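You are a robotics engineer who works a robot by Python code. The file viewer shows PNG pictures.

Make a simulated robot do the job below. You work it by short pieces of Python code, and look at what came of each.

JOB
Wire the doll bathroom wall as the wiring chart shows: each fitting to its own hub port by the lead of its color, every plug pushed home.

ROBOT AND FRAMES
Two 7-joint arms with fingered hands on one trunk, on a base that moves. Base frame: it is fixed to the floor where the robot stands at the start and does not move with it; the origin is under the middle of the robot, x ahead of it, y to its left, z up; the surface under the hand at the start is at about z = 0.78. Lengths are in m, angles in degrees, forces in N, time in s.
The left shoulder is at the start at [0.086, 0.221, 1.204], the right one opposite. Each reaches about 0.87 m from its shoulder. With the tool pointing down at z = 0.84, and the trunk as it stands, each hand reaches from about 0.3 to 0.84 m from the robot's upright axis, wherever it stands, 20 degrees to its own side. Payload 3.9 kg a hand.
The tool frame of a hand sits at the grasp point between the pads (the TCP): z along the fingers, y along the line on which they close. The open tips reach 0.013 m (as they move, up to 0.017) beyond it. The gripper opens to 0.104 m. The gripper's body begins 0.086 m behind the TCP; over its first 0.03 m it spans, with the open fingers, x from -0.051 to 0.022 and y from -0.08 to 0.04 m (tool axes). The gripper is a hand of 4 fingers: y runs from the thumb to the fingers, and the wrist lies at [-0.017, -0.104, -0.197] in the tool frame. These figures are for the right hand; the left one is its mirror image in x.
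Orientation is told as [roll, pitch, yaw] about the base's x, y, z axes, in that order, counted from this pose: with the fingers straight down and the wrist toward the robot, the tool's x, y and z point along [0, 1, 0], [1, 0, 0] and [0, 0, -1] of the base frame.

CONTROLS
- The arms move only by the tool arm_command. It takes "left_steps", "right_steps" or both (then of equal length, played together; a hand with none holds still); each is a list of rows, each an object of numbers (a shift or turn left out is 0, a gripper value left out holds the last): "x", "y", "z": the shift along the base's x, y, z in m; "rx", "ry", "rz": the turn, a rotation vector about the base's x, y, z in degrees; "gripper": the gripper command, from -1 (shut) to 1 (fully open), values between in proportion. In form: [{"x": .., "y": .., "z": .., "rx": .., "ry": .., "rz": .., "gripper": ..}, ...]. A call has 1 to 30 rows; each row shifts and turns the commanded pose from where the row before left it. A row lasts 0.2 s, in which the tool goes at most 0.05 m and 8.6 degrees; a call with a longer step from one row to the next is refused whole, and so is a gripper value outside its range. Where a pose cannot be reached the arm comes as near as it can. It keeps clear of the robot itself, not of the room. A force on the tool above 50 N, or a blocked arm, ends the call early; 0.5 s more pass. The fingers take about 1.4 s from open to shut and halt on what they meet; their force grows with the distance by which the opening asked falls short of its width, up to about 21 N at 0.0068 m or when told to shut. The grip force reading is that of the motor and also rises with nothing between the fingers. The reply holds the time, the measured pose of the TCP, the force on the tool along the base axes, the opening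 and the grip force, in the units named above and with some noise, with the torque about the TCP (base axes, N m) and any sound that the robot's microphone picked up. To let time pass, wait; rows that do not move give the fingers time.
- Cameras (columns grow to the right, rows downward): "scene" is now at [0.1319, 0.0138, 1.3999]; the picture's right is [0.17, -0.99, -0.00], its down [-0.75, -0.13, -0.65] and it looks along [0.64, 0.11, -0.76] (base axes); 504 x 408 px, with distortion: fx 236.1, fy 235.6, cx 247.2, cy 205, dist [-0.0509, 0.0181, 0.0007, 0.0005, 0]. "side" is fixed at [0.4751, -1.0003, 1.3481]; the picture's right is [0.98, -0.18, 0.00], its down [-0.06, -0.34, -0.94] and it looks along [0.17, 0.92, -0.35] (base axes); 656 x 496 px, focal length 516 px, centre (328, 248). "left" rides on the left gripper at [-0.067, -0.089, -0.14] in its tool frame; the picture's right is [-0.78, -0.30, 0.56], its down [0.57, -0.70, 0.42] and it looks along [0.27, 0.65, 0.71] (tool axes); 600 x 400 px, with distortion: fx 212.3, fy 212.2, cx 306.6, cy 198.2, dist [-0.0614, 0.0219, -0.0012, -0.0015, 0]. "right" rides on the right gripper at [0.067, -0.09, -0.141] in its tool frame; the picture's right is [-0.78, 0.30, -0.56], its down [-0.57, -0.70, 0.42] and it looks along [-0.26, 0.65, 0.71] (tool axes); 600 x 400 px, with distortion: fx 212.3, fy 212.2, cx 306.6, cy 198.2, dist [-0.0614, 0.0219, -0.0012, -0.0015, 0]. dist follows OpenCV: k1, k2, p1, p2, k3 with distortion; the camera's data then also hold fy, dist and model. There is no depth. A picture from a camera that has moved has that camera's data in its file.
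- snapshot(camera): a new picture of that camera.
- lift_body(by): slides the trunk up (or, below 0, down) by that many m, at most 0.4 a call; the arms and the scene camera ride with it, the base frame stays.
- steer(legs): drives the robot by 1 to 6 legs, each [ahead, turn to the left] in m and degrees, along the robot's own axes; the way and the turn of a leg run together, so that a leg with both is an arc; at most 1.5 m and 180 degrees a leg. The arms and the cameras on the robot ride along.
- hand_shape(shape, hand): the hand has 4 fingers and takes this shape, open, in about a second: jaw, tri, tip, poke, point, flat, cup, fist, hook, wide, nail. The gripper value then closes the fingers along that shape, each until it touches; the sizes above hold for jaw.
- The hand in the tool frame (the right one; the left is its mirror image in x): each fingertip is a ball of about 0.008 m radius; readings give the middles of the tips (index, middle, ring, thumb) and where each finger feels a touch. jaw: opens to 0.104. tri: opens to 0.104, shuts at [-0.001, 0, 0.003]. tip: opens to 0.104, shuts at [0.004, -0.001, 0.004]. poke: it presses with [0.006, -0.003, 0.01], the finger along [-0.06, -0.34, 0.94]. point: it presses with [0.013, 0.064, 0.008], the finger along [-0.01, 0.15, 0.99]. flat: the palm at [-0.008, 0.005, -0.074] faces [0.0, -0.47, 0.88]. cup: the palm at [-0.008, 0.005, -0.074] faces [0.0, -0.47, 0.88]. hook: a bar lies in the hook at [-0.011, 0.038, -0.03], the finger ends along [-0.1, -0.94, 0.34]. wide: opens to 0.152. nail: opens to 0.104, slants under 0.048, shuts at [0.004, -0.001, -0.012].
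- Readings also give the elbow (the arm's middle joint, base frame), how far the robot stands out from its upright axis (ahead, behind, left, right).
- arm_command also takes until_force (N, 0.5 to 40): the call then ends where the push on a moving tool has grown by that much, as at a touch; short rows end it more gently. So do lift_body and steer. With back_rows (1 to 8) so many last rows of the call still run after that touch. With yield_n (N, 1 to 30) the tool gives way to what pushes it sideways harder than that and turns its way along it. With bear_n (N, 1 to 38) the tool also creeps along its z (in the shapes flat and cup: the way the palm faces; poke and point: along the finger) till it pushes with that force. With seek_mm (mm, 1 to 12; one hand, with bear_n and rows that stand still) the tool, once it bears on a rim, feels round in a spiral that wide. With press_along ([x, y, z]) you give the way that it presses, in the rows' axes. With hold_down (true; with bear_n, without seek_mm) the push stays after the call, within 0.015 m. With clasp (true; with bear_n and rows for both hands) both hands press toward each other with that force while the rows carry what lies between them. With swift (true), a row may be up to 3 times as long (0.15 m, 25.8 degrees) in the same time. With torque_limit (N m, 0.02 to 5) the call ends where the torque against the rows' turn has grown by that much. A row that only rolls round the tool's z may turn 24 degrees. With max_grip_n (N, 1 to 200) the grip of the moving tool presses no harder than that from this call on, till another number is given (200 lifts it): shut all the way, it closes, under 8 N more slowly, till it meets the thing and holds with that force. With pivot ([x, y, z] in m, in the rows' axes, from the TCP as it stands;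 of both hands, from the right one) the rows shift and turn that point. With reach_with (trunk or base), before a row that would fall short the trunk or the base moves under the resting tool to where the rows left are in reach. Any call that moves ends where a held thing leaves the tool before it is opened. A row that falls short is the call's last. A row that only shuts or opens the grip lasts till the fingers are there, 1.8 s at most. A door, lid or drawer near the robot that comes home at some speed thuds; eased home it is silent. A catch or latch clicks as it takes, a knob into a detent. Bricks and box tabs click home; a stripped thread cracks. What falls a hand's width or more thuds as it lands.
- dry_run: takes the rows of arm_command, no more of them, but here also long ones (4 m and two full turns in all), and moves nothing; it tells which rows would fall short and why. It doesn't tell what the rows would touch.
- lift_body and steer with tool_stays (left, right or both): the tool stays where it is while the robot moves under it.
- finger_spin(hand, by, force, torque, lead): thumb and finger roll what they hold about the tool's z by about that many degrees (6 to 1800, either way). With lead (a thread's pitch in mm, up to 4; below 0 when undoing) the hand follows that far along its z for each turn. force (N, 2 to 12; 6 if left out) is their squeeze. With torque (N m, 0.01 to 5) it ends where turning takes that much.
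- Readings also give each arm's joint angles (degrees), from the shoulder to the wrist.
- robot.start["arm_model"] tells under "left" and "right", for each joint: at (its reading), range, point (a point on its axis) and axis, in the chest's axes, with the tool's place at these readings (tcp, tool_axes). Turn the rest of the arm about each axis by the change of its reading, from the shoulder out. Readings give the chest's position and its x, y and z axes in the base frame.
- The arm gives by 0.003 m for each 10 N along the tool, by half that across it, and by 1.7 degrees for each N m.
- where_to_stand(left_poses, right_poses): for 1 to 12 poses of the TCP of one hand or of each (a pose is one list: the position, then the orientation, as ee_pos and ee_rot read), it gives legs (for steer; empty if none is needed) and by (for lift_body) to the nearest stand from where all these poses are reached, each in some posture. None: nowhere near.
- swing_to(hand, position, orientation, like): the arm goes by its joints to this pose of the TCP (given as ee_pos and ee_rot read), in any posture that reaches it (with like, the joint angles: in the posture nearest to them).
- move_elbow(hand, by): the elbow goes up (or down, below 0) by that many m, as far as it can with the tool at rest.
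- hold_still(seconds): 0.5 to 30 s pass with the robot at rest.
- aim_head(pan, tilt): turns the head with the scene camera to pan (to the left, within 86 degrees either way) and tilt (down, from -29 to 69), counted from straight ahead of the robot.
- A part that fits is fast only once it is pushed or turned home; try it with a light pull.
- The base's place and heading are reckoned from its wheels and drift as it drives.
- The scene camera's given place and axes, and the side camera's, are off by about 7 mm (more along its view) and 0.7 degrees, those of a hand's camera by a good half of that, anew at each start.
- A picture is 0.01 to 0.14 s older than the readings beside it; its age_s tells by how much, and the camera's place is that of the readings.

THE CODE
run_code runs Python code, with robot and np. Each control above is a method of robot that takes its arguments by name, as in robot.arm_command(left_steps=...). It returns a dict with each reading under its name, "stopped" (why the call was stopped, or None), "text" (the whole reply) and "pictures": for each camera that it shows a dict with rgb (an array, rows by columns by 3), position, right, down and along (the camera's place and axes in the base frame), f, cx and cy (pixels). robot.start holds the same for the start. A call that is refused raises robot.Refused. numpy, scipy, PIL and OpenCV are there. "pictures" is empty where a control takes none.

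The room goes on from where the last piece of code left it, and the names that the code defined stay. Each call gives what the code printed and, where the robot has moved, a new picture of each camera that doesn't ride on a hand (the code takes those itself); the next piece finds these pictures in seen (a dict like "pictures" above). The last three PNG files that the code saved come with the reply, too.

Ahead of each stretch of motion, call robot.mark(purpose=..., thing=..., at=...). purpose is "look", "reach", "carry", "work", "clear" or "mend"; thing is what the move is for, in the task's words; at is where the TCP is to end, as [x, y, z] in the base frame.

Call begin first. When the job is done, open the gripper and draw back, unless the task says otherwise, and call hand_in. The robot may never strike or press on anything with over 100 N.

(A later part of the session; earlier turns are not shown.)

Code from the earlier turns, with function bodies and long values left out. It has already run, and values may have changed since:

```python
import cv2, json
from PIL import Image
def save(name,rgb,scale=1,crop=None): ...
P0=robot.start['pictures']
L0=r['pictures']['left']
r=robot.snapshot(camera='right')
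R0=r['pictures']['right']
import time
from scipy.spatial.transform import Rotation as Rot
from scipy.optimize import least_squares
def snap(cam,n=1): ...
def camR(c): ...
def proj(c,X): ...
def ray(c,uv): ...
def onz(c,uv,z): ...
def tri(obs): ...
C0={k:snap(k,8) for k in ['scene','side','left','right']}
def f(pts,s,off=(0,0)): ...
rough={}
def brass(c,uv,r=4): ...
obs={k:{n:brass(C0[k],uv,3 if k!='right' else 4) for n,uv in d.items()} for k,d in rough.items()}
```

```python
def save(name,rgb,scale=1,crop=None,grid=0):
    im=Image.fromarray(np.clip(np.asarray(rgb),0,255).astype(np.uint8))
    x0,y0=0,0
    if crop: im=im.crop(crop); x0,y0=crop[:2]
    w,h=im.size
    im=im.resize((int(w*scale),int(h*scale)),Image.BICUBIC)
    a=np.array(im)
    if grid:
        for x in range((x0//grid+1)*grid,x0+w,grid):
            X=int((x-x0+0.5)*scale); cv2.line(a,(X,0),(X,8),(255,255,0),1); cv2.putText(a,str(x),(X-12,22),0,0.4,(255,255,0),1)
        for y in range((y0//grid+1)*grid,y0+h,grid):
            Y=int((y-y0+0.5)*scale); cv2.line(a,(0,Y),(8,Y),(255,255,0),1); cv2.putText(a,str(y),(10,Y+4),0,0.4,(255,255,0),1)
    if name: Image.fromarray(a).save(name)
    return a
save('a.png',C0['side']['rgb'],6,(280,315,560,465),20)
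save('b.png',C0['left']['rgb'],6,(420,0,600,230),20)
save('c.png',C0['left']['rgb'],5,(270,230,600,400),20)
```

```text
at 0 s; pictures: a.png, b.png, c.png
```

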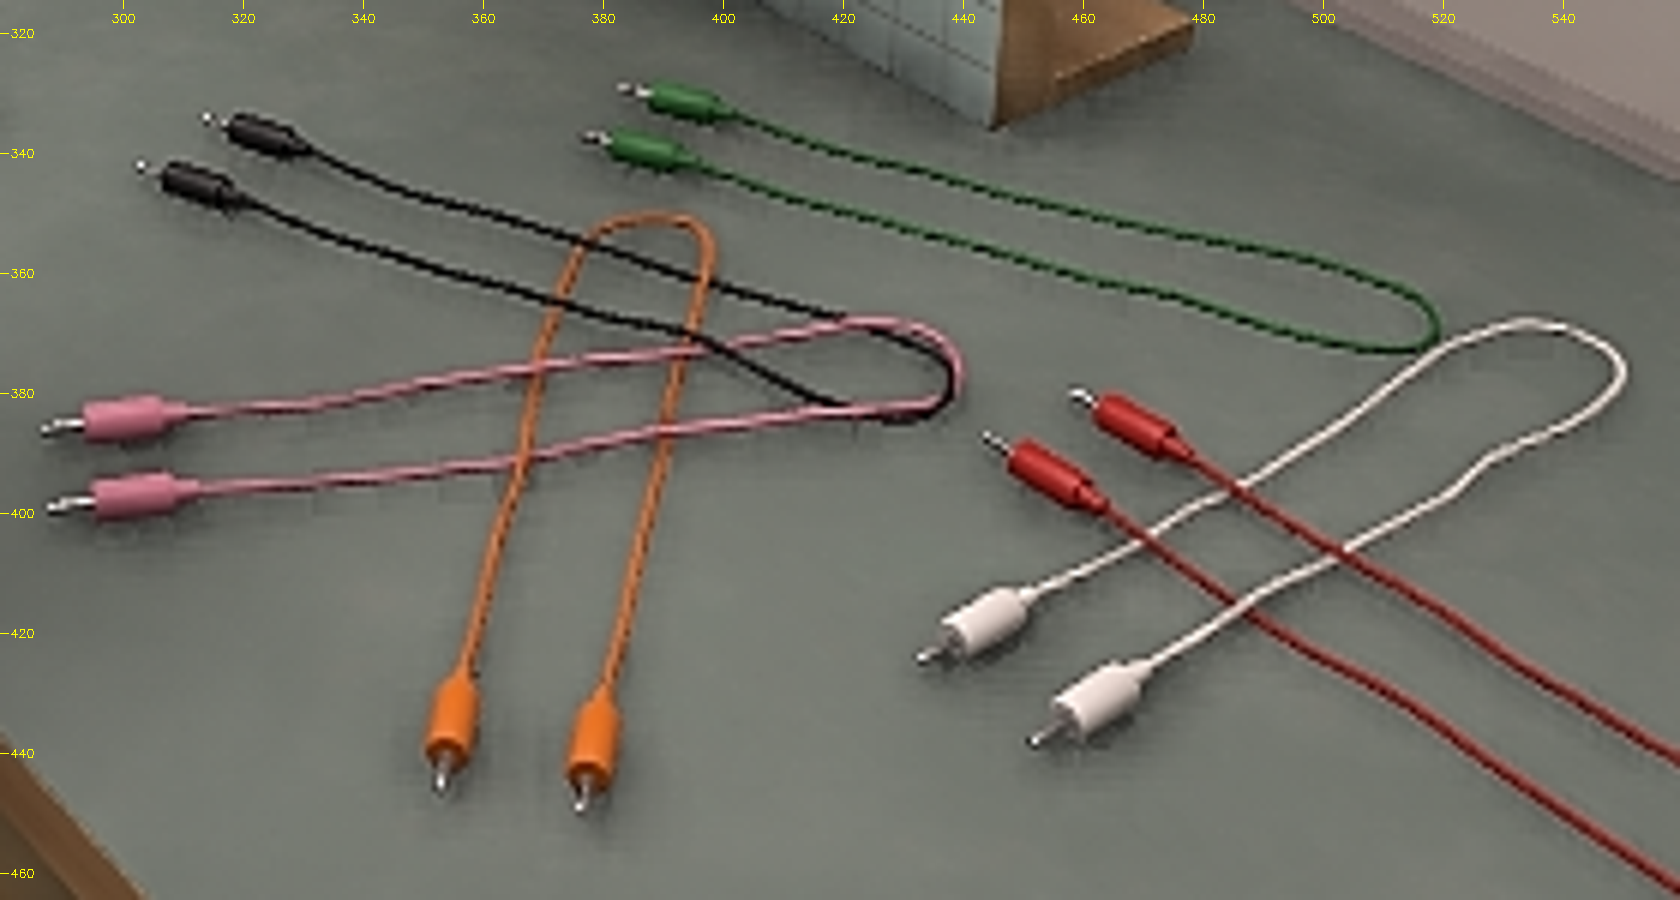

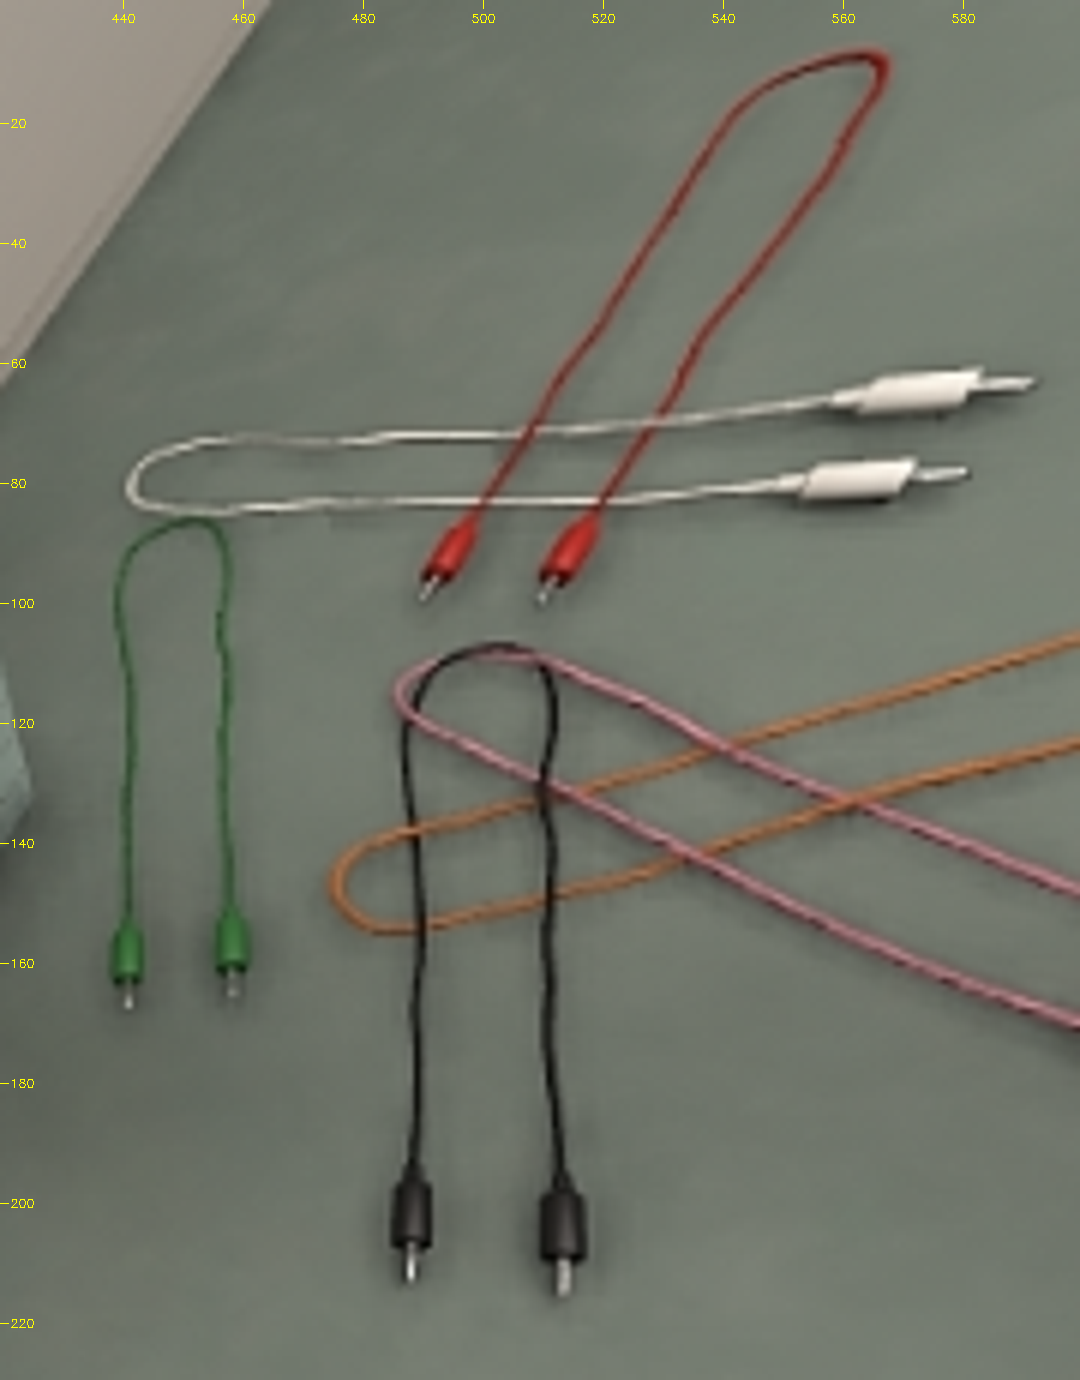

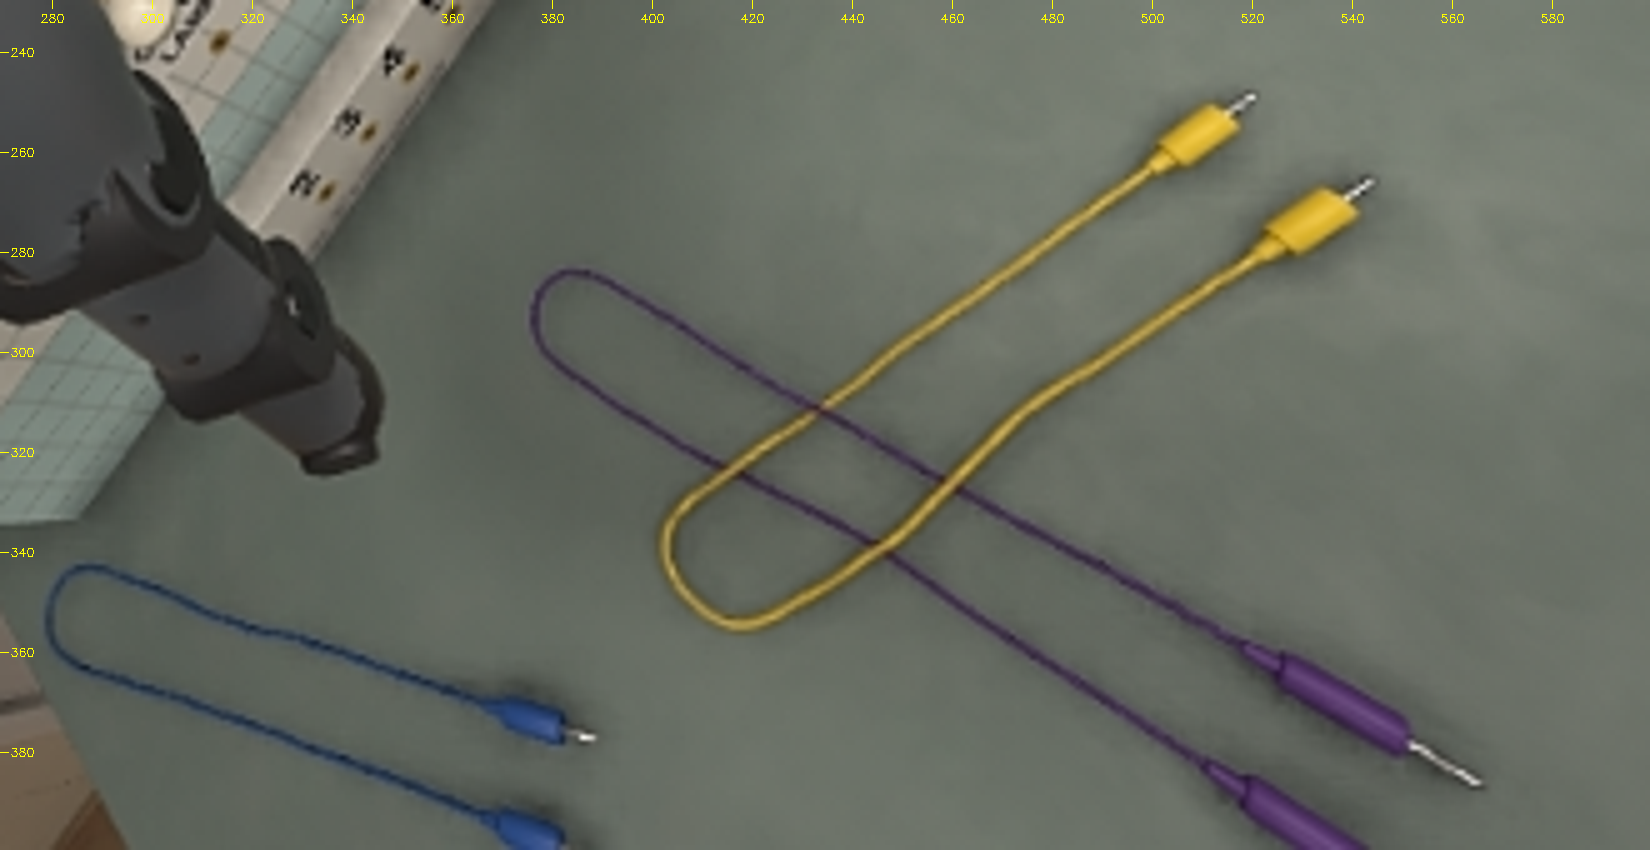

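```python
def f2(pts,s,off=(0,0)): return {k:(v[0]/s+off[0]-0.5,v[1]/s+off[1]-0.5) for k,v in pts.items()}
pl={}
pl['side']=f2(dict(gA=(682,101),gB=(643,150),kA=(262,134),kB=(196,185),pA=(124,418),pB=(132,496),oA=(452,718),oB=(595,742),
   wA=(985,620),wB=(1098,697),rA=(1134,423),rB=(1049,471)),6,(280,315))
pl['side'].update(f2(dict(yA=(429,571),yB=(377,578),uA=(232,532),uB=(207,515),bA=(312,402),bB=(278,396)),3,(130,140)))
pl['left']=f2(dict(gA=(127,954),gB=(232,942),kA=(412,1213),kB=(563,1224),wA=(858,481),wB=(920,391),rA=(449,553),rB=(570,553)),6,(420,0))
pl['left'].update(f2(dict(yA=(1198,134),yB=(1310,221),uA=(1345,704),bA=(532,720)),5,(270,230)))
pl['right']=f2(dict(gA=(487,447),gB=(497,478),kA=(380,547),kB=(383,588),pA=(483,701),pB=(517,722),oA=(647,707),oB=(670,686),wA=(694,588),wB=(722,594),rA=(669,509),rB=(670,537),yA=(217,612),yB=(175,657)),2.5)
pl['scene']=f2(dict(gA=(887,539),gB=(910,555),kA=(876,634),kB=(901,657),pA=(1030,706),pB=(1069,714),oA=(1168,673),oB=(1175,650),wA=(1130,568),wB=(1158,561),rA=(1056,519),rB=(1074,538),yA=(821,707),yB=(822,739),uA=(704,827),uB=(666,843),bA=(478,725),bB=(447,751)),3)
cams=['scene','side','left','right']
pn=list(pl['scene'].keys())
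def adj(c,d):
    c2=dict(c); R=Rot.from_rotvec(d[3:6]).as_matrix()@camR(c)
    c2['position']=np.array(c['position'])+d[:3]; c2['right'],c2['down'],c2['along']=R[:,0],R[:,1],R[:,2]; return c2
def sockets(b):
    cx,cy,ang,zF,pF,dH,tH,zH,pH=b
    n=np.array([np.cos(ang),np.sin(ang),0]); t=np.array([-np.sin(ang),np.cos(ang),0]); c=np.array([cx,cy,0])
    S={}
    for i in range(9):
        S[f'F{i}']=c+t*(4-i)*pF+[0,0,zF]
        S[f'H{i+1}']=c-n*dH+t*(tH+(4-i)*pH)+[0,0,zH]
    return S
x0=np.r_[np.zeros(24),[0.756,0.235,0.434,0.93,0.0755,0.023,0,0.812,0.0378],0.785,np.concatenate([onz(C0['scene'],pl['scene'][n],0.785)[:2] for n in pn])]
def res(x):
    r=[]; S=sockets(x[24:33]); zp=x[33]
    for i,n in enumerate(pn): S[n]=np.r_[x[34+2*i:36+2*i],zp]
    for j,k in enumerate(cams):
        d=x[6*j:6*j+6]; c=adj(C0[k],d); s=1 if j<2 else 0.55
        r+=list(d[:3]/(0.004*s))+list(d[3:]/np.radians(0.4*s))
        for n,uv in obs[k].items(): r+=list((proj(c,S[n])[0]-uv)/0.2)
        for n,uv in pl[k].items(): r+=list((proj(c,S[n])[0]-uv)/0.35)
    return np.array(r)
sol=least_squares(res,x0,x_scale=0.01); x=sol.x
print(np.sqrt(np.mean(sol.fun**2)))
cov=np.linalg.inv(sol.jac.T@sol.jac); sd=np.sqrt(np.diag(cov))
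for j,k in enumerate(cams): print(k,(x[6*j:6*j+3]*1000).round(1),np.degrees(x[6*j+3:6*j+6]).round(2))
print(x[24:34].round(4),np.degrees(x[26]),sd[24:34].round(4))
CA={k:adj(C0[k],x[6*j:6*j+6]) for j,k in enumerate(cams)}
BP=x[24:33].copy(); ZP=x[33]; S0=sockets(BP); ba0=x.copy()
PL={n:np.r_[x[34+2*i:36+2*i],ZP] for i,n in enumerate(pn)}
nB=np.array([np.cos(BP[2]),np.sin(BP[2]),0]); tB=np.array([-nB[1],nB[0],0]); cB=np.array([BP[0],BP[1],0])
def tob(p): return np.array([(p-cB)@nB,(p-cB)@tB,p[2]])
for n in pn: print(n,PL[n].round(3),tob(PL[n]).round(3))
def sp(u,v,s=6,off=(280,315)): return (u/s+off[0]-.5,v/s+off[1]-.5)
print('pink plug pts', [onz(CA['side'],sp(*p),ZP).round(4) for p in [(40,431),(86,422),(162,414),(187,412)]], np.linalg.norm(PL['pA']-CA['side']['position']))
for nm,p in dict(fl=(240,1020),f2=(1512,672),bl=(320,520),br=(1512,325),b2=(930,412),boardL=(368,594),boardR=(914,489)).items():
    print(nm,tob(onz(CA['scene'],(p[0]/3-.5,p[1]/3-.5),ZP-.007)).round(3))
print('top',tob(tri([(CA['scene'],(956/3-.5,279/3-.5)),(CA['side'],(783/4+259.5,793/4+9.5))])))
print('hubtop',tob(tri([(CA['scene'],(804/3-.5,484/3-.5)),(CA['side'],(515/4+259.5,1100/4+9.5))])))
print('botR',tob(tri([(CA['scene'],(914/3-.5,489/3-.5)),(CA['side'],sp(993,130))])))
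print('globe',tob(tri([(CA['scene'],(559/3-.5,393/3-.5)),(CA['side'],(247/4+259.5,731/4+9.5))])))
```

```text
0.7220115087842659
scene [ 4.2 -0.4 -8.8] [ 0.45  0.12 -0.16]
side [ 1.9 -2.   2.8] [-0.06  0.33 -0.14]
left [-3.1  0.9  5.1] [-0.26 -0.37 -0.42]
right [ 1.3 -0.1 -3.3] [-0.31 -0.13  0.29]
[ 7.587e-01  2.346e-01  4.305e-01  9.269e-01  7.600e-02  2.380e-02
 -2.000e-04  8.088e-01  3.800e-02  7.846e-01] 24.665236575740387 [0.0022 0.0022 0.0022 0.0022 0.0003 0.0003 0.0002 0.0026 0.0002 0.0026]
gA [ 0.798 -0.051  0.785] [-0.083 -0.277  0.785]
gB [ 0.774 -0.082  0.785] [-0.118 -0.294  0.785]
kA [ 0.644 -0.046  0.785] [-0.221 -0.207  0.785]
kB [ 0.615 -0.073  0.785] [-0.259 -0.22   0.785]
pA [ 0.572 -0.205  0.785] [-0.353 -0.322  0.785]
pB [ 0.569 -0.243  0.785] [-0.371 -0.355  0.785]
oA [ 0.64  -0.354  0.785] [-0.354 -0.485  0.785]
oB [ 0.674 -0.37   0.785] [-0.329 -0.514  0.785]
wA [ 0.794 -0.344  0.785] [-0.21  -0.54   0.785]
wB [ 0.811 -0.38   0.785] [-0.209 -0.58   0.785]
rA [ 0.874 -0.266  0.785] [-0.104 -0.503  0.785]
rB [ 0.838 -0.284  0.785] [-0.144 -0.505  0.785]
yA [0.539 0.006 0.785] [-0.295 -0.116  0.785]
yB [0.501 0.001 0.785] [-0.332 -0.105  0.785]
uA [0.394 0.096 0.785] [-0.389  0.027  0.785]
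uB [0.374 0.128 0.785] [-0.394  0.064  0.785]
bA [0.461 0.344 0.785] [-0.225  0.223  0.785]
bB [0.429 0.362 0.785] [-0.247  0.253  0.785]
pink plug pts [array([ 0.546 , -0.2065,  0.7846]), array([ 0.5604, -0.2046,  0.7846]), array([ 0.5838, -0.2051,  0.7846]), array([ 0.5914, -0.2055,  0.7846])] 0.982552010771951
fl [-0.448  0.417  0.778]
f2 [-0.453 -0.86   0.778]
bl [0.162 0.423 0.778]
br [ 0.15  -1.608  0.778]
b2 [ 0.168 -0.454  0.778]
boardL [0.003 0.349 0.778]
boardR [ 0.005 -0.354  0.778]
top [ 0.0013051  -0.34740986  1.06521866]
hubtop [-0.02117464 -0.18539011  0.84483696]
botR [-1.62992878e-04 -3.51557417e-01  7.80525371e-01]
globe [-0.02832446  0.07542904  1.01655564]
at 0 s; pictures: none, as the robot has not moved
```

```python
robot.mark(purpose="reach",thing="green lead",at=[0.557,-0.239,1.222])
r=robot.hand_shape(shape='nail',hand='right')
print(r['text'])
a=snap('right',3); b=snap('side',3); c=snap('scene',3)
save('a.png',a['rgb'],2)
save('b.png',b['rgb'],5,(170,0,370,180))
save('c.png',c['rgb'],6,(384,0,504,140))
```

```text
t: 0.9
left_ee_pos: [0.5702, 0.2031, 1.1717]
left_ee_rot: [0.0, 0.0, 0.1]
left_ft_force: [0.3, 0.3, 0.1]
left_wrist_torque: [-0.02, 0.02, -0.03]
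left_opening: 0.1036
left_grip_force: 0.0
left_shape: jaw
left_fingertips: [[-0.0119, 0.059, 0.0024], [0.0111, 0.0591, 0.0035], [0.0343, 0.0605, 0.0003], [-0.0003, -0.0598, 0.0009]]
left_joint angles: [49.6, 40.9, -11.7, 118.1, 43.7, -115.2, 41.6]
left_elbow: [0.3102, 0.3703, 1.0922]
right_ee_pos: [0.5569, -0.2394, 1.2217]
right_ee_rot: [0.1, 0.0, 0.0]
right_ft_force: [0.0, 0.4, 0.1]
right_wrist_torque: [0.02, -0.04, 0.01]
right_opening: 0.0983
right_grip_force: 0.1
right_shape: nail
right_fingertips: [[0.0123, 0.0579, 0.0027], [-0.0111, -0.0034, -0.0413], [-0.0293, -0.007, -0.0509], [-0.0007, -0.06, 0.0012]]
right_joint angles: [71.3, 81.4, -34.5, 98.0, -98.4, 89.0, -147.3]
right_elbow: [0.233, -0.4663, 1.264]
trunk travel left (down, up): [-0.65, 0.29]
robot x, y, heading: [0.0006, 0.0013, 0.0]
stands out: [0.648, 0.235, 0.448, 0.538]
chest position: [-0.0005, 0.0005, 1.1969]
chest axes: [[1.0, 0.0, -0.0001], [0.0, 1.0, 0.0], [0.0001, 0.0, 1.0]]
head pan, tilt: [9.7, 49.5]
at 1 s; pictures: scene, side, a.png, b.png, c.png
```

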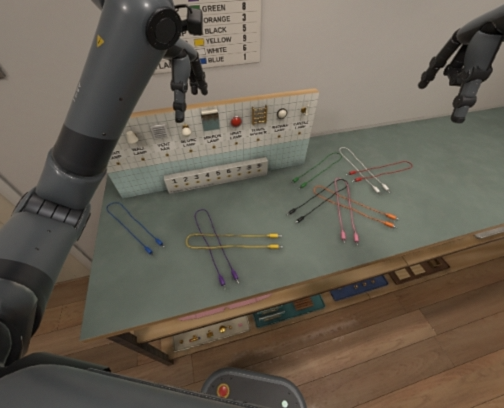

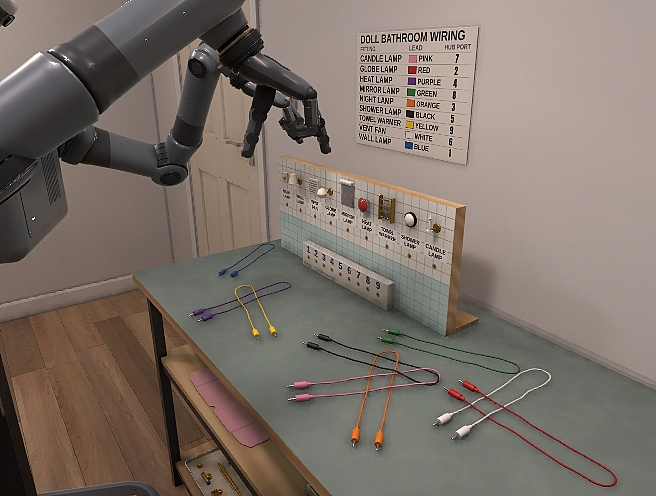

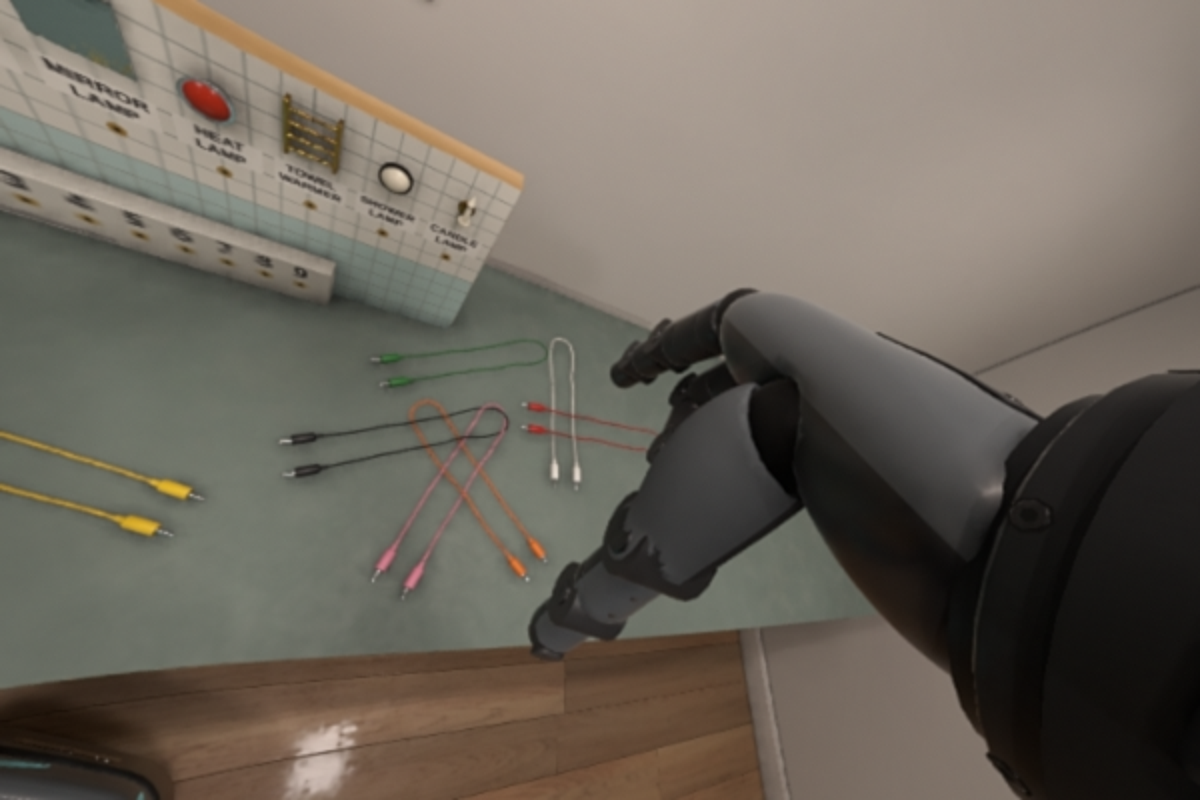

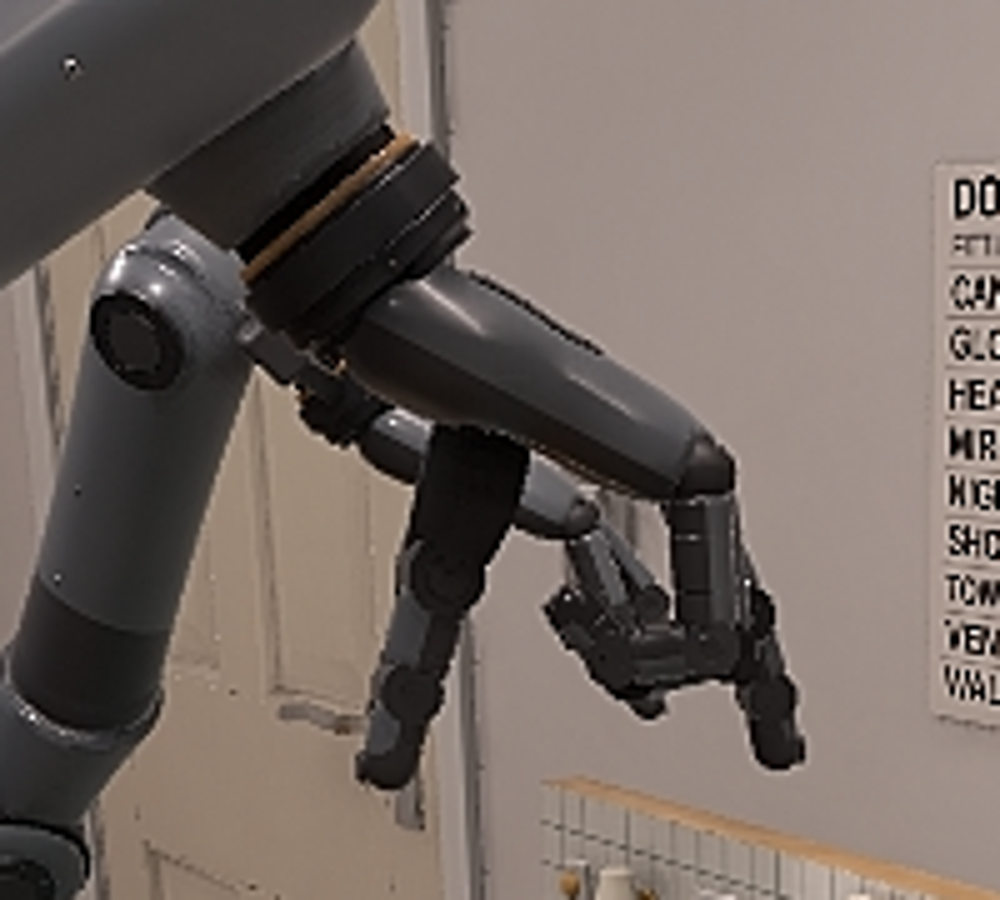

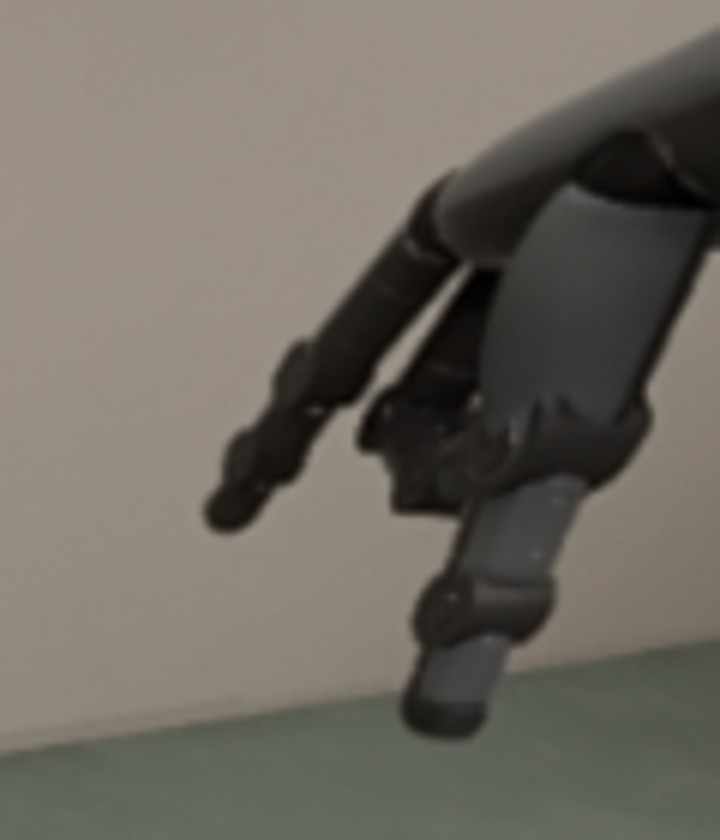

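```python
AM=robot.start['arm_model']
def rv(ax,ang):
    x,y,z=ax; K=np.array([[0,-z,y],[z,0,-x],[-y,x,0]]); return np.eye(3)+np.sin(ang)*K+(1-np.cos(ang))*K@K
MD={h:dict(at=np.array(AM[h]['at']),rng=np.array(AM[h]['range']),P=np.array(AM[h]['point']),A=np.array([np.array(a)/np.linalg.norm(a) for a in AM[h]['axis']]),tcp=np.array(AM[h]['tcp']),R=np.array(AM[h]['tool_axes']).T) for h in AM}
def fk(h,q,full=False):
    m=MD[h]; R=np.eye(3); p=np.zeros(3); Ps=[];As=[]
    for i in range(7):
        Ps.append(R@m['P'][i]+p); As.append(R@m['A'][i])
        Ri=rv(m['A'][i],np.radians(q[i]-m['at'][i])); p=p+R@(m['P'][i]-Ri@m['P'][i]); R=R@Ri
    T=(R@m['tcp']+p,R@m['R'])
    return (T[0],T[1],np.array(Ps),np.array(As)) if full else T
def rotvec(R):
    return Rot.from_matrix(R).as_rotvec()
def ik(h,p,R,q0,it=60,marg=3,center=0.0):
    m=MD[h]; q=np.array(q0,float); lo=m['rng'][:,0]+marg; hi=m['rng'][:,1]-marg; mid=(lo+hi)/2; half=(hi-lo)/2
    for k in range(it):
        pp,RR,Ps,As=fk(h,q,True)
        e=np.r_[p-pp,0.25*rotvec(R@RR.T)]
        if np.linalg.norm(e)<2e-4 and (center==0 or k>it-12): break
        J=np.vstack([np.cross(As,pp-Ps).T,0.25*As.T])
        w=np.ones(7)
        for _ in range(2):
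            Jw=J*w; Jp=Jw.T@np.linalg.inv(Jw@Jw.T+2e-4*np.eye(6)); dq=Jp@e
            if center and k<it-12:
                g=-center*((q-mid)/half)**5; dq=dq+w*((np.eye(7)-Jp@Jw)@g)
            blk=((q<=lo+1e-6)&(dq<0))|((q>=hi-1e-6)&(dq>0))
            if not blk.any(): break
            w[blk]=0
        s=np.abs(dq).max(); dq=dq*min(1,0.35/max(s,1e-9))
        q=np.clip(q+np.degrees(dq),lo,hi)
    pp,RR=fk(h,q); err=np.linalg.norm(np.r_[p-pp,0.25*rotvec(R@RR.T)])
    return q,err
R00=np.array([[0,1,0],[1,0,0],[0,0,-1.]])
def rpy2R(e): return Rot.from_euler('xyz',e,degrees=True).as_matrix()@R00
def R2rpy(R): return Rot.from_matrix(R@R00.T).as_euler('xyz',degrees=True)
UP=np.array([0,0,1.])
def handR(h,ang,lean,roll=0,pitch=0):
    # plug axis heading ang (deg, base), lean back about the pinch line, roll (thumb up positive)
    s=1 if h=='right' else -1
    a=np.array([np.cos(np.radians(ang)),np.sin(np.radians(ang)),0]); th=np.radians(lean+pitch)
    x=s*(np.cos(th)*a+np.sin(th)*UP); z=np.sin(th)*a-np.cos(th)*UP; y=np.cross(z,x)
    return rv(a,np.radians(s*roll))@np.array([x,y,z]).T
# plug headings from loop -> plug
tails=f2(dict(g=(1000,245),k=(600,320),p=(520,462),o=(520,470),w=(1240,612),r=(1400,695)),6,(280,315))
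tails.update(f2(dict(y=(335,495),u=(370,478),b=(390,345)),3,(130,140)))
ref=dict(g='gB',k='kB',p='pB',o='oA',w='wB',r='rB',y='yB',u='uA',b='bA')
HD={}
for k in tails:
    d=PL[ref[k]]-onz(CA['side'],tails[k],0.78); HD[k]=np.degrees(np.arctan2(d[1],d[0]))
angB=np.degrees(BP[2])
print({k:round((v-angB+180)%360-180) for k,v in HD.items()})
for h in MD:
    p,R,Ps,As=fk(h,MD[h]['at'],True); print(h,np.linalg.norm(Ps[1]-Ps[3]),np.linalg.norm(Ps[3]-Ps[5]))
import os; print(os.cpu_count())
t=time.time(); print(ik('right',PL['gB']-[0,0,1.197],handR('right',HD['g'],33),MD['right']['at']),time.time()-t)
```

```text
{'g': 118, 'k': 114, 'p': 155, 'o': -138, 'w': -176, 'r': 93, 'y': -105, 'u': -168, 'b': -144}
left 0.2906863257877811 0.35124575442274025
right 0.29070497071773643 0.3423242468771384
2
(array([  58.52596458,   45.09489603,  -68.0279925 ,   50.91880048,
        -97.88598959,   33.08429602, -169.        ]), np.float64(0.2602314641352804)) 0.09065127372741699
at 1 s; pictures: none, as the robot has not moved
```

```python
save('a.png',C0['right']['rgb']*1.5,6,(0,320,160,400),20)
save('b.png',C0['side']['rgb']*1.3,4,(0,250,340,496),20)
save('c.png',C0['scene']['rgb']*1.3,6,(170,340,330,408),20)
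for z in (0.1,0.2,0.3,0.4):
    print(z,[onz(CA['scene'],(u/3-.5,v/3-.5),z).round(3)[:2].tolist() for u,v in [(610,1165),(640,1120),(700,1103),(850,1137),(900,1175),(917,1220),(854,1212)]])
```

```text
0.1 [[0.146, 0.224], [0.207, 0.194], [0.244, 0.109], [0.238, -0.12], [0.204, -0.195], [0.156, -0.22], [0.151, -0.132]]
0.2 [[0.145, 0.208], [0.202, 0.18], [0.235, 0.102], [0.23, -0.11], [0.199, -0.179], [0.155, -0.202], [0.15, -0.121]]
0.3 [[0.144, 0.191], [0.196, 0.166], [0.227, 0.094], [0.222, -0.099], [0.193, -0.163], [0.153, -0.184], [0.149, -0.11]]
0.4 [[0.143, 0.175], [0.191, 0.152], [0.219, 0.087], [0.214, -0.089], [0.188, -0.147], [0.152, -0.166], [0.148, -0.098]]
at 1 s; pictures: a.png, b.png, c.png
```

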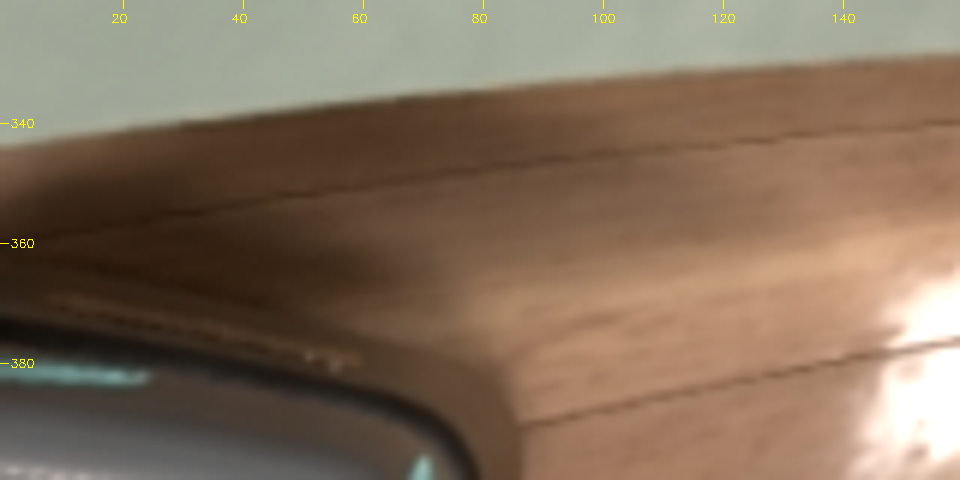

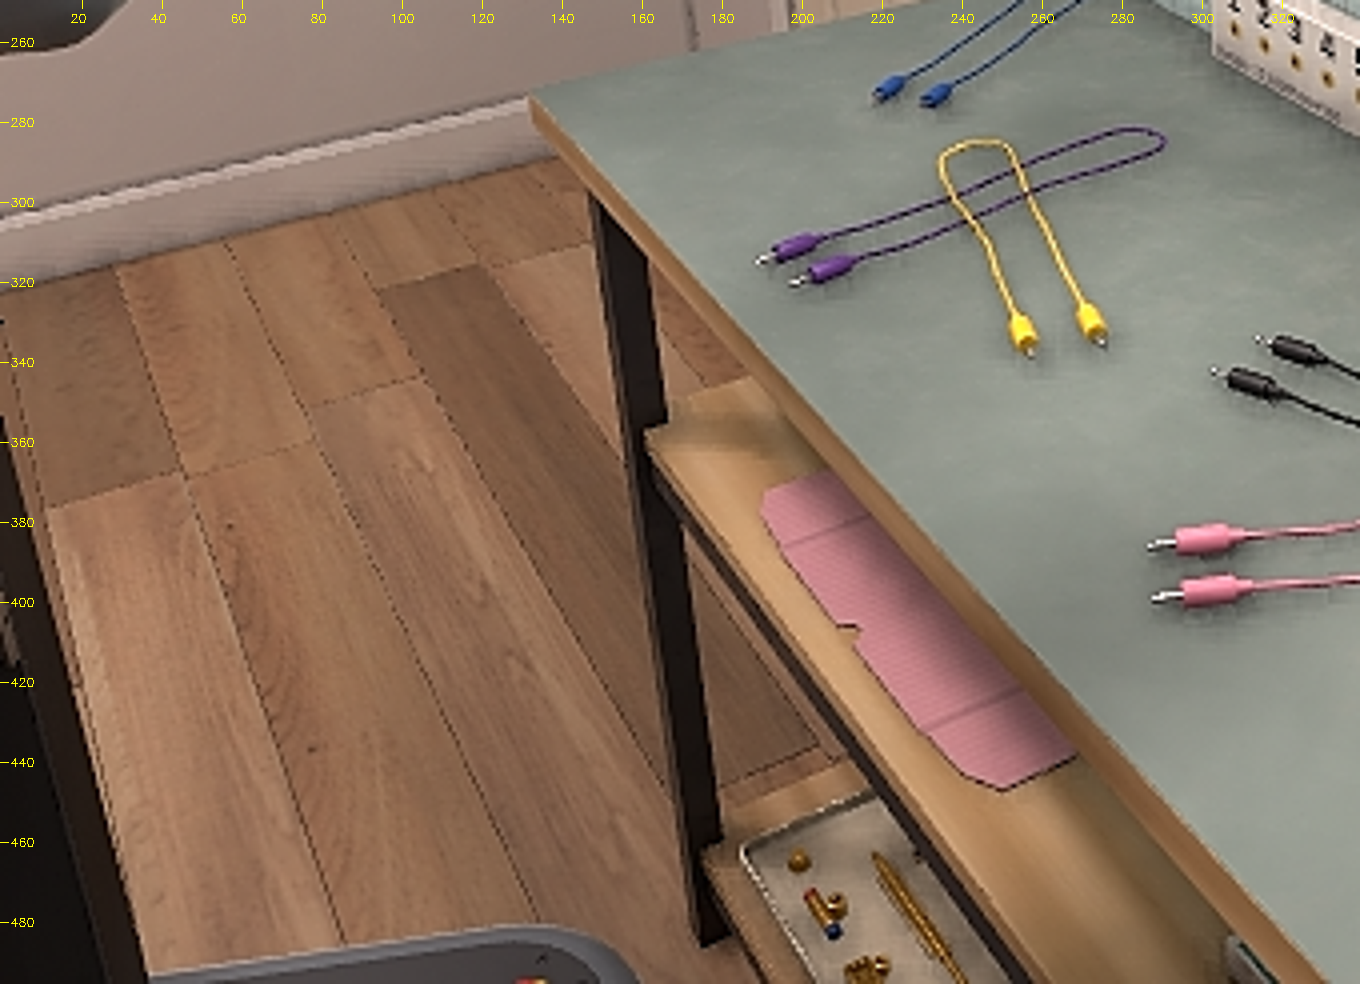

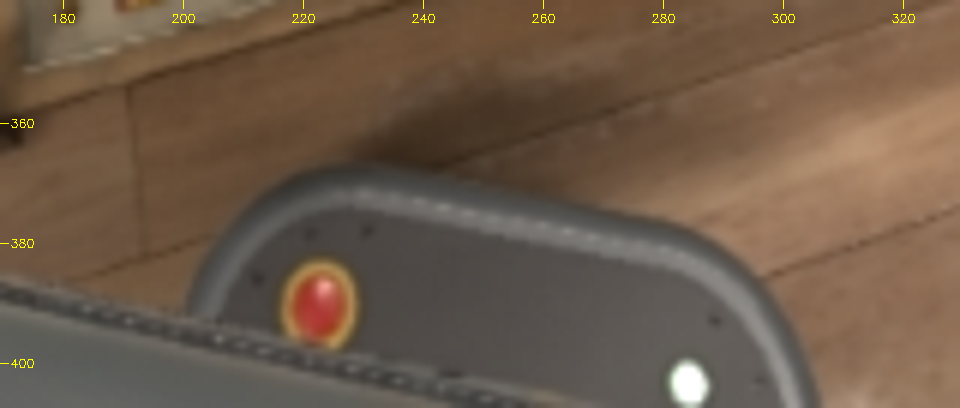

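```python
def linedist(p1,a1,p2,a2):
    n=np.cross(a1,a2); 
    s=np.linalg.lstsq(np.array([a1,-a2]).T,p2-p1,rcond=None)[0]
    return abs((p2-p1)@n)/np.linalg.norm(n),(p1+s[0]*a1).round(4),np.degrees(np.arccos(a1@a2)).round(1)
for h in MD:
    p,R,Ps,As=fk(h,np.zeros(7),True)
    print(h,p.round(3)); print(R.round(3)); print(Ps.round(4)); print(As.round(3))
    for i in range(6): print(i,linedist(Ps[i],As[i],Ps[i+1],As[i+1]))
```

```text
left [ 0.035  0.268 -0.85 ]
[[-0.     0.799 -0.602]
 [ 1.     0.    -0.   ]
 [ 0.    -0.602 -0.799]]
[[ 6.980e-02  1.536e-01  1.000e-04]
 [ 6.980e-02  2.231e-01  1.000e-04]
 [ 6.980e-02  2.230e-01 -8.660e-02]
 [ 9.960e-02  2.231e-01 -2.890e-01]
 [ 6.990e-02  2.231e-01 -3.981e-01]
 [ 6.990e-02  2.846e-01 -6.299e-01]
 [ 7.000e-02  2.846e-01 -6.848e-01]]
[[ 0.    -0.955 -0.295]
 [ 1.    -0.     0.   ]
 [-0.    -0.     1.   ]
 [ 0.    -1.    -0.   ]
 [-0.    -0.     1.   ]
 [ 0.    -1.    -0.   ]
 [-0.    -0.     1.   ]]
0 (np.float64(0.020520403266784303), array([0.0698, 0.2171, 0.0197]), np.float64(90.0))
1 (np.float64(8.08085811073331e-05), array([6.970e-02, 2.231e-01, 1.000e-04]), np.float64(90.0))
2 (np.float64(0.0298011904891827), array([ 0.0698,  0.2231, -0.289 ]), np.float64(90.0))
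3 (np.float64(0.029777795001591105), array([ 0.0996,  0.2231, -0.289 ]), np.float64(90.0))
4 (np.float64(1.9283875507843494e-05), array([ 0.0699,  0.2231, -0.6299]), np.float64(90.0))
5 (np.float64(2.0361357596780407e-05), array([ 0.0699,  0.2846, -0.6299]), np.float64(90.0))
right [ 0.035 -0.268 -0.85 ]
[[ 0.     0.799 -0.602]
 [ 1.    -0.    -0.   ]
 [-0.    -0.602 -0.799]]
[[ 6.980e-02 -1.535e-01  1.000e-04]
 [ 6.970e-02 -2.230e-01  1.000e-04]
 [ 6.980e-02 -2.230e-01 -8.660e-02]
 [ 9.970e-02 -2.230e-01 -2.890e-01]
 [ 7.000e-02 -2.230e-01 -3.980e-01]
 [ 7.000e-02 -2.846e-01 -6.298e-01]
 [ 7.010e-02 -2.845e-01 -6.848e-01]]
[[-0.    -0.955  0.296]
 [-1.     0.    -0.   ]
 [ 0.    -0.    -1.   ]
 [-0.    -1.     0.   ]
 [ 0.    -0.    -1.   ]
 [-0.    -1.     0.   ]
 [ 0.    -0.    -1.   ]]
0 (np.float64(0.020506782212156884), array([ 0.0698, -0.2169,  0.0197]), np.float64(90.0))
1 (np.float64(2.2238910715936718e-05), array([ 6.98e-02, -2.23e-01,  1.00e-04]), np.float64(90.0))
2 (np.float64(0.029853787363645117), array([ 0.0699, -0.2231, -0.289 ]), np.float64(90.0))
3 (np.float64(0.029738010404618667), array([ 0.0997, -0.223 , -0.289 ]), np.float64(90.0))
4 (np.float64(1.006092409832412e-05), array([ 0.07  , -0.223 , -0.6298]), np.float64(90.0))
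5 (np.float64(1.005012165853406e-06), array([ 0.07  , -0.2845, -0.6298]), np.float64(90.0))
at 1 s; pictures: none, as the robot has not moved
```

```python
def skew(a): return np.array([[0,-a[2],a[1]],[a[2],0,-a[0]],[-a[1],a[0],0]])
for h in MD: MD[h]['K']=np.array([skew(a) for a in MD[h]['A']]); MD[h]['K2']=MD[h]['K']@MD[h]['K']
def bfk(h,Q):
    m=MD[h]; N=len(Q); R=np.tile(np.eye(3),(N,1,1)); p=np.zeros((N,3)); Ps=np.zeros((N,7,3)); As=np.zeros((N,7,3))
    d=np.radians(Q-m['at']); S=np.sin(d); Cc=1-np.cos(d)
    for i in range(7):
        Ps[:,i]=R@m['P'][i]+p; As[:,i]=R@m['A'][i]
        Ri=np.eye(3)+S[:,i,None,None]*m['K'][i]+Cc[:,i,None,None]*m['K2'][i]
        R=R@Ri; p=Ps[:,i]-R@m['P'][i]
    return R@m['tcp']+p,R@m['R'],Ps,As
def bik(h,P,RT,Q0,it=50,marg=5,center=0.05):
    m=MD[h]; Q=np.array(Q0,float); lo=m['rng'][:,0]+marg; hi=m['rng'][:,1]-marg; mid=(lo+hi)/2; half=(hi-lo)/2
    lo=lo.copy(); lo[3]=max(lo[3],22)
    Q=np.clip(Q,lo,hi)
    for k in range(it):
        pp,RR,Ps,As=bfk(h,Q)
        e=np.concatenate([P-pp,0.25*Rot.from_matrix(RT@RR.transpose(0,2,1)).as_rotvec()],1)
        J=np.concatenate([np.cross(As,pp[:,None]-Ps),0.25*As],2).transpose(0,2,1)
        w=np.ones_like(Q)
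        for _ in range(2):
            Jw=J*w[:,None,:]; Jp=Jw.transpose(0,2,1)@np.linalg.inv(Jw@Jw.transpose(0,2,1)+1e-4*np.eye(6))
            dq=(Jp@e[...,None])[...,0]
            if center and k<it-8:
                g=-center*4*((Q-mid)/half)**5*w; dq=dq+g-(Jp@(Jw@g[...,None]))[...,0]
            w[((Q<=lo+1e-6)&(dq<0))|((Q>=hi-1e-6)&(dq>0))]=0
        s=np.abs(dq).max(1,keepdims=True); dq=dq*np.minimum(1,0.4/np.maximum(s,1e-9))
        Q=np.clip(Q+np.degrees(dq),lo,hi)
    pp,RR,Ps,As=bfk(h,Q)
    e=np.concatenate([P-pp,0.25*Rot.from_matrix(RT@RR.transpose(0,2,1)).as_rotvec()],1)
    return Q,np.linalg.norm(e,axis=1),Ps
def Rz(d): return rv(UP,np.radians(d))
LEAN=33
def bpose(h,name,roll=0):
    # poses in BOARD frame
    if name in S0:
        return tob(S0[name])+[-0.015,0,0],handR(h,0,LEAN,roll)
    if name in PL: return tob(PL[name]),handR(h,HD[name[0]]-angB,LEAN)
rng_=np.random.default_rng(0)
def evalstand(h,st,poses,ns=40):
    # st=(n,t,heading,chest z) in board frame
    Rb=Rz(st[2]); o=np.array([st[0],st[1],st[3]]); m=MD[h]
    P=np.repeat([Rb.T@(p-o) for p,R in poses],ns,0); RT=np.repeat([Rb.T@R for p,R in poses],ns,0)
    Q0=np.c_[rng_.uniform(20,90,len(P)),rng_.uniform(10,90,len(P)),rng_.uniform(-70,40,len(P)),rng_.uniform(40,110,len(P)),rng_.uniform(-160,160,len(P)),rng_.uniform(-110,110,len(P)),rng_.uniform(-170,170,len(P))]
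    Q,e,Ps=bik(h,P,RT,Q0)
    mg=np.minimum(Q-m['rng'][:,0],m['rng'][:,1]-Q); mg[:,3]=np.minimum(mg[:,3],Q[:,3]-15); mg=mg.min(1)
    el=Ps[:,3]; ok=(e<1e-3)&(el[:,2]+st[3]>0.92)&((np.abs(el[:,1])>0.2)|(el[:,0]>0.25))
    out=[]
    for i in range(len(poses)):
        row=[]
        for sg in (1,-1):
            idx=np.arange(i*ns,(i+1)*ns); idx=idx[ok[idx]&(Q[idx,5]*sg>0)]
            row.append(None if len(idx)==0 else (Q[idx[np.argmax(mg[idx])]],mg[idx].max()))
        out.append(row)
    return out
def show(h,st,names):
    o=evalstand(h,st,[bpose(h,*((n,) if isinstance(n,str) else n)) for n in names])
    print(h,st)
    for n,row in zip(names,o):
        print('  ',str(n).ljust(12),' | '.join('-'.ljust(42) if r is None else (' '.join('%4d'%v for v in r[0])+'  m=%3d '%r[1]) for r in row))
t=time.time()
show('left',(-0.787,0.105,-24.7,1.197),['bA','uA','yA','F1','H1','F5','H4',('F6',30),('H9',15)])
show('left',(-0.72,0.075,-24.7,1.15),['bA','uA','yA','F1','H1','F5','H4',('F6',30),('H9',15)])
show('left',(-0.72,-0.15,-35,1.15),['bA','uA','yA','oA','wA','rA','kA','pA','gA','F0','F1','H1','H3','F5','H6',('F6',0),('H9',0)])
show('right',(-0.72,-0.15,35,1.15),['rA','kA','pA','gA','wA','oA',('F3',30),('F4',20),'F7','F8',('H2',15),('H5',10),'H7','H8'])
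print(time.time()-t)
```

```text
left (-0.787, 0.105, -24.7, 1.197)
   bA             28   82  -75   80  -12   43  106  m= 63  |    0   64  -14   92  110  -57  -28  m= 51 
   uA             45   68  -88   98  -38   29  125  m= 45  |    0   36  -22  114   74  -71  -13  m= 29 
   yA             25   40  -46   99 -157   44 -100  m=  6  |    7   21  -42  103    0  -49   74  m= 40 
   F1             86   63 -103   73 -118   81  -19  m= 33  |   34    2   14   73  -49  -89  114  m= 25 
   H1             78   42 -108   56 -117   76   -9  m= 38  |   30    4   -4   58  -39  -87  138  m= 27 
   F5           -                                          | -                                         
   H4             46   -8   22   52  116   84  -53  m= 14  |   48    0  -16   32  -29  -88  153  m= 17 
   ('F6', 30)   -                                          | -                                         
   ('H9', 15)   -                                          | -                                         
left (-0.72, 0.075, -24.7, 1.15)
   bA            -17   81  -18   93  -40   49  123  m= 48  |  -20   83   -4  109  127  -47  -31  m= 34 
   uA             27   78  -69  115  -58   31  142  m= 28  |  -11   40  -18  133   72  -72   -6  m= 10 
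   yA           -                                          |   11   41  -57  122   -4  -56   98  m= 21 
   F1             94   78 -108   95 -118   86  -14  m= 28  |   35   69  -45  110   31 -110  163  m=  5 
   H1             84   57 -109   84 -119   84    0  m= 30  |   84   59 -117  104   57  -85 -160  m= 11 
   F5             98   21 -108   42 -100   94  -16  m= 20  |   58  -13    2   44  -50 -105  139  m=  9 
   H4             88   37 -111   67 -109   86    0  m= 28  |   88   39 -117   89   70  -87 -160  m= 11 
   ('F6', 30)     92   29  -91   50 -102   78   -4  m= 35  |   56  -11   -3   55  -23  -98  153  m= 11 
   ('H9', 15)     84    7  -97   25 -108   81  -10  m= 10  |   58  -13  -10   29  -27  -90  162  m=  9 
left (-0.72, -0.15, -35, 1.15)
   bA            -18  104  -67   72   23   74   68  m= 40  |  -37   53   40   77  111  -93  -52  m= 21 
   uA              2  120  -84  125    9   42   55  m= 18  |  -52   33   30  131   97  -89  -42  m= 12 
   yA            -57   66   12  129 -126   16 -130  m=  8  |  -58   66   -6  136  -14  -16  105  m=  7 
   oA             43   44  -61  100 -134   36 -115  m= 29  |   43   46  -78  111   15  -36   97  m= 32 
   wA             69   18 -102   24  -11   56  125  m=  9  |   58   15  -41   44   92  -64  -23  m= 29 
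   rA           -                                          | -                                         
   kA             67   51  -99   59  -47   93   79  m= 21  |   61   53  -76   78  123  -96  -76  m= 18 
   pA             61   59  -94   89  -38   52  119  m= 52  |   45   57  -63  106  114  -60  -29  m= 37 
   gA           -                                          | -                                         
   F0             46  125  -86   91 -115   46  -38  m= 21  |   29   16   70   94  -36  -73   62  m= 39 
   F1             52  123  -84   99 -120   59  -31  m= 23  |   84   10  113   97  -75  -36   38  m= 33 
   H1             34  105  -72  101 -133   66  -10  m= 30  |   73   -8  117   98  -72  -29   56  m= 14 
   H3             60   97  -93  102 -132   75   -5  m= 31  |   54   98 -101  118   37  -77 -167  m=  5 
   F5             91   83 -104   97 -117   92   -9  m= 22  |  107   81 -133  117   65  -87 -167  m=  5 
   H6             73   80 -102   97 -126   84    0  m= 30  |   71   82 -111  114   47  -86 -160  m= 11 
   ('F6', 0)      97   69 -111   88 -110   93   -5  m= 21  |   96   71 -116  109   69  -94 -165  m=  6 
   ('H9', 0)      83   60 -110   84 -114   87    4  m= 27  |   81   63 -115  104   61  -89 -156  m= 15 
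right (-0.72, -0.15, 35, 1.15)
   rA             15  111  -96   93   66   43   75  m= 35  |  -24   31   52   92   76  -71   -7  m= 41 
   kA            -51   82   -2  120  -11    1  116  m= 14  |  -25  111  -25  114 -118  -13 -108  m= 29 
   pA             13  120  -94  125   19   40   56  m= 18  |  -48   27   33  129   94  -87  -34  m= 14 
   gA             -8   99  -44   94   20   25   99  m= 47  |  -23   56   15  101   92  -50    0  m= 42 
   wA             11   90  -81   43  -13   97   59  m= 17  |   -8   86  -23   54  138  -99  -93  m= 15 
   oA             20  112  -90   96  -41   73   52  m= 34  |   34  113  -89  111  134  -72 -107  m= 29 
   ('F3', 30)     94   48 -100   65  -97   76    2  m= 38  |   93   50 -101   88   76  -78 -156  m= 15 
   ('F4', 20)     96   55 -105   75  -99   81    0  m= 33  |   94   58 -106   97   75  -84 -159  m= 12 
   F7             90   84 -103   98 -118   92  -10  m= 22  |  108   81 -134  117   65  -86 -167  m=  5 
   F8             79   97  -93  104 -123   89  -15  m= 25  |    8   76  -20  116   30 -110  163  m=  5 
   ('H2', 15)     82   20  -98   34 -107   83   -4  m= 19  |   53  -11    4   37  -40  -92  160  m= 11 
   ('H5', 10)     85   41 -106   64 -106   83    4  m= 31  |   84   44 -110   87   71  -85 -155  m= 16 
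   H7             85   48 -109   72 -110   88    3  m= 26  |   86   49 -116   94   70  -89 -156  m= 15 
   H8             85   54 -110   79 -111   87    4  m= 27  |   83   57 -115  100   65  -89 -156  m= 15 
3.046262502670288
at 1 s; pictures: none, as the robot has not moved
```

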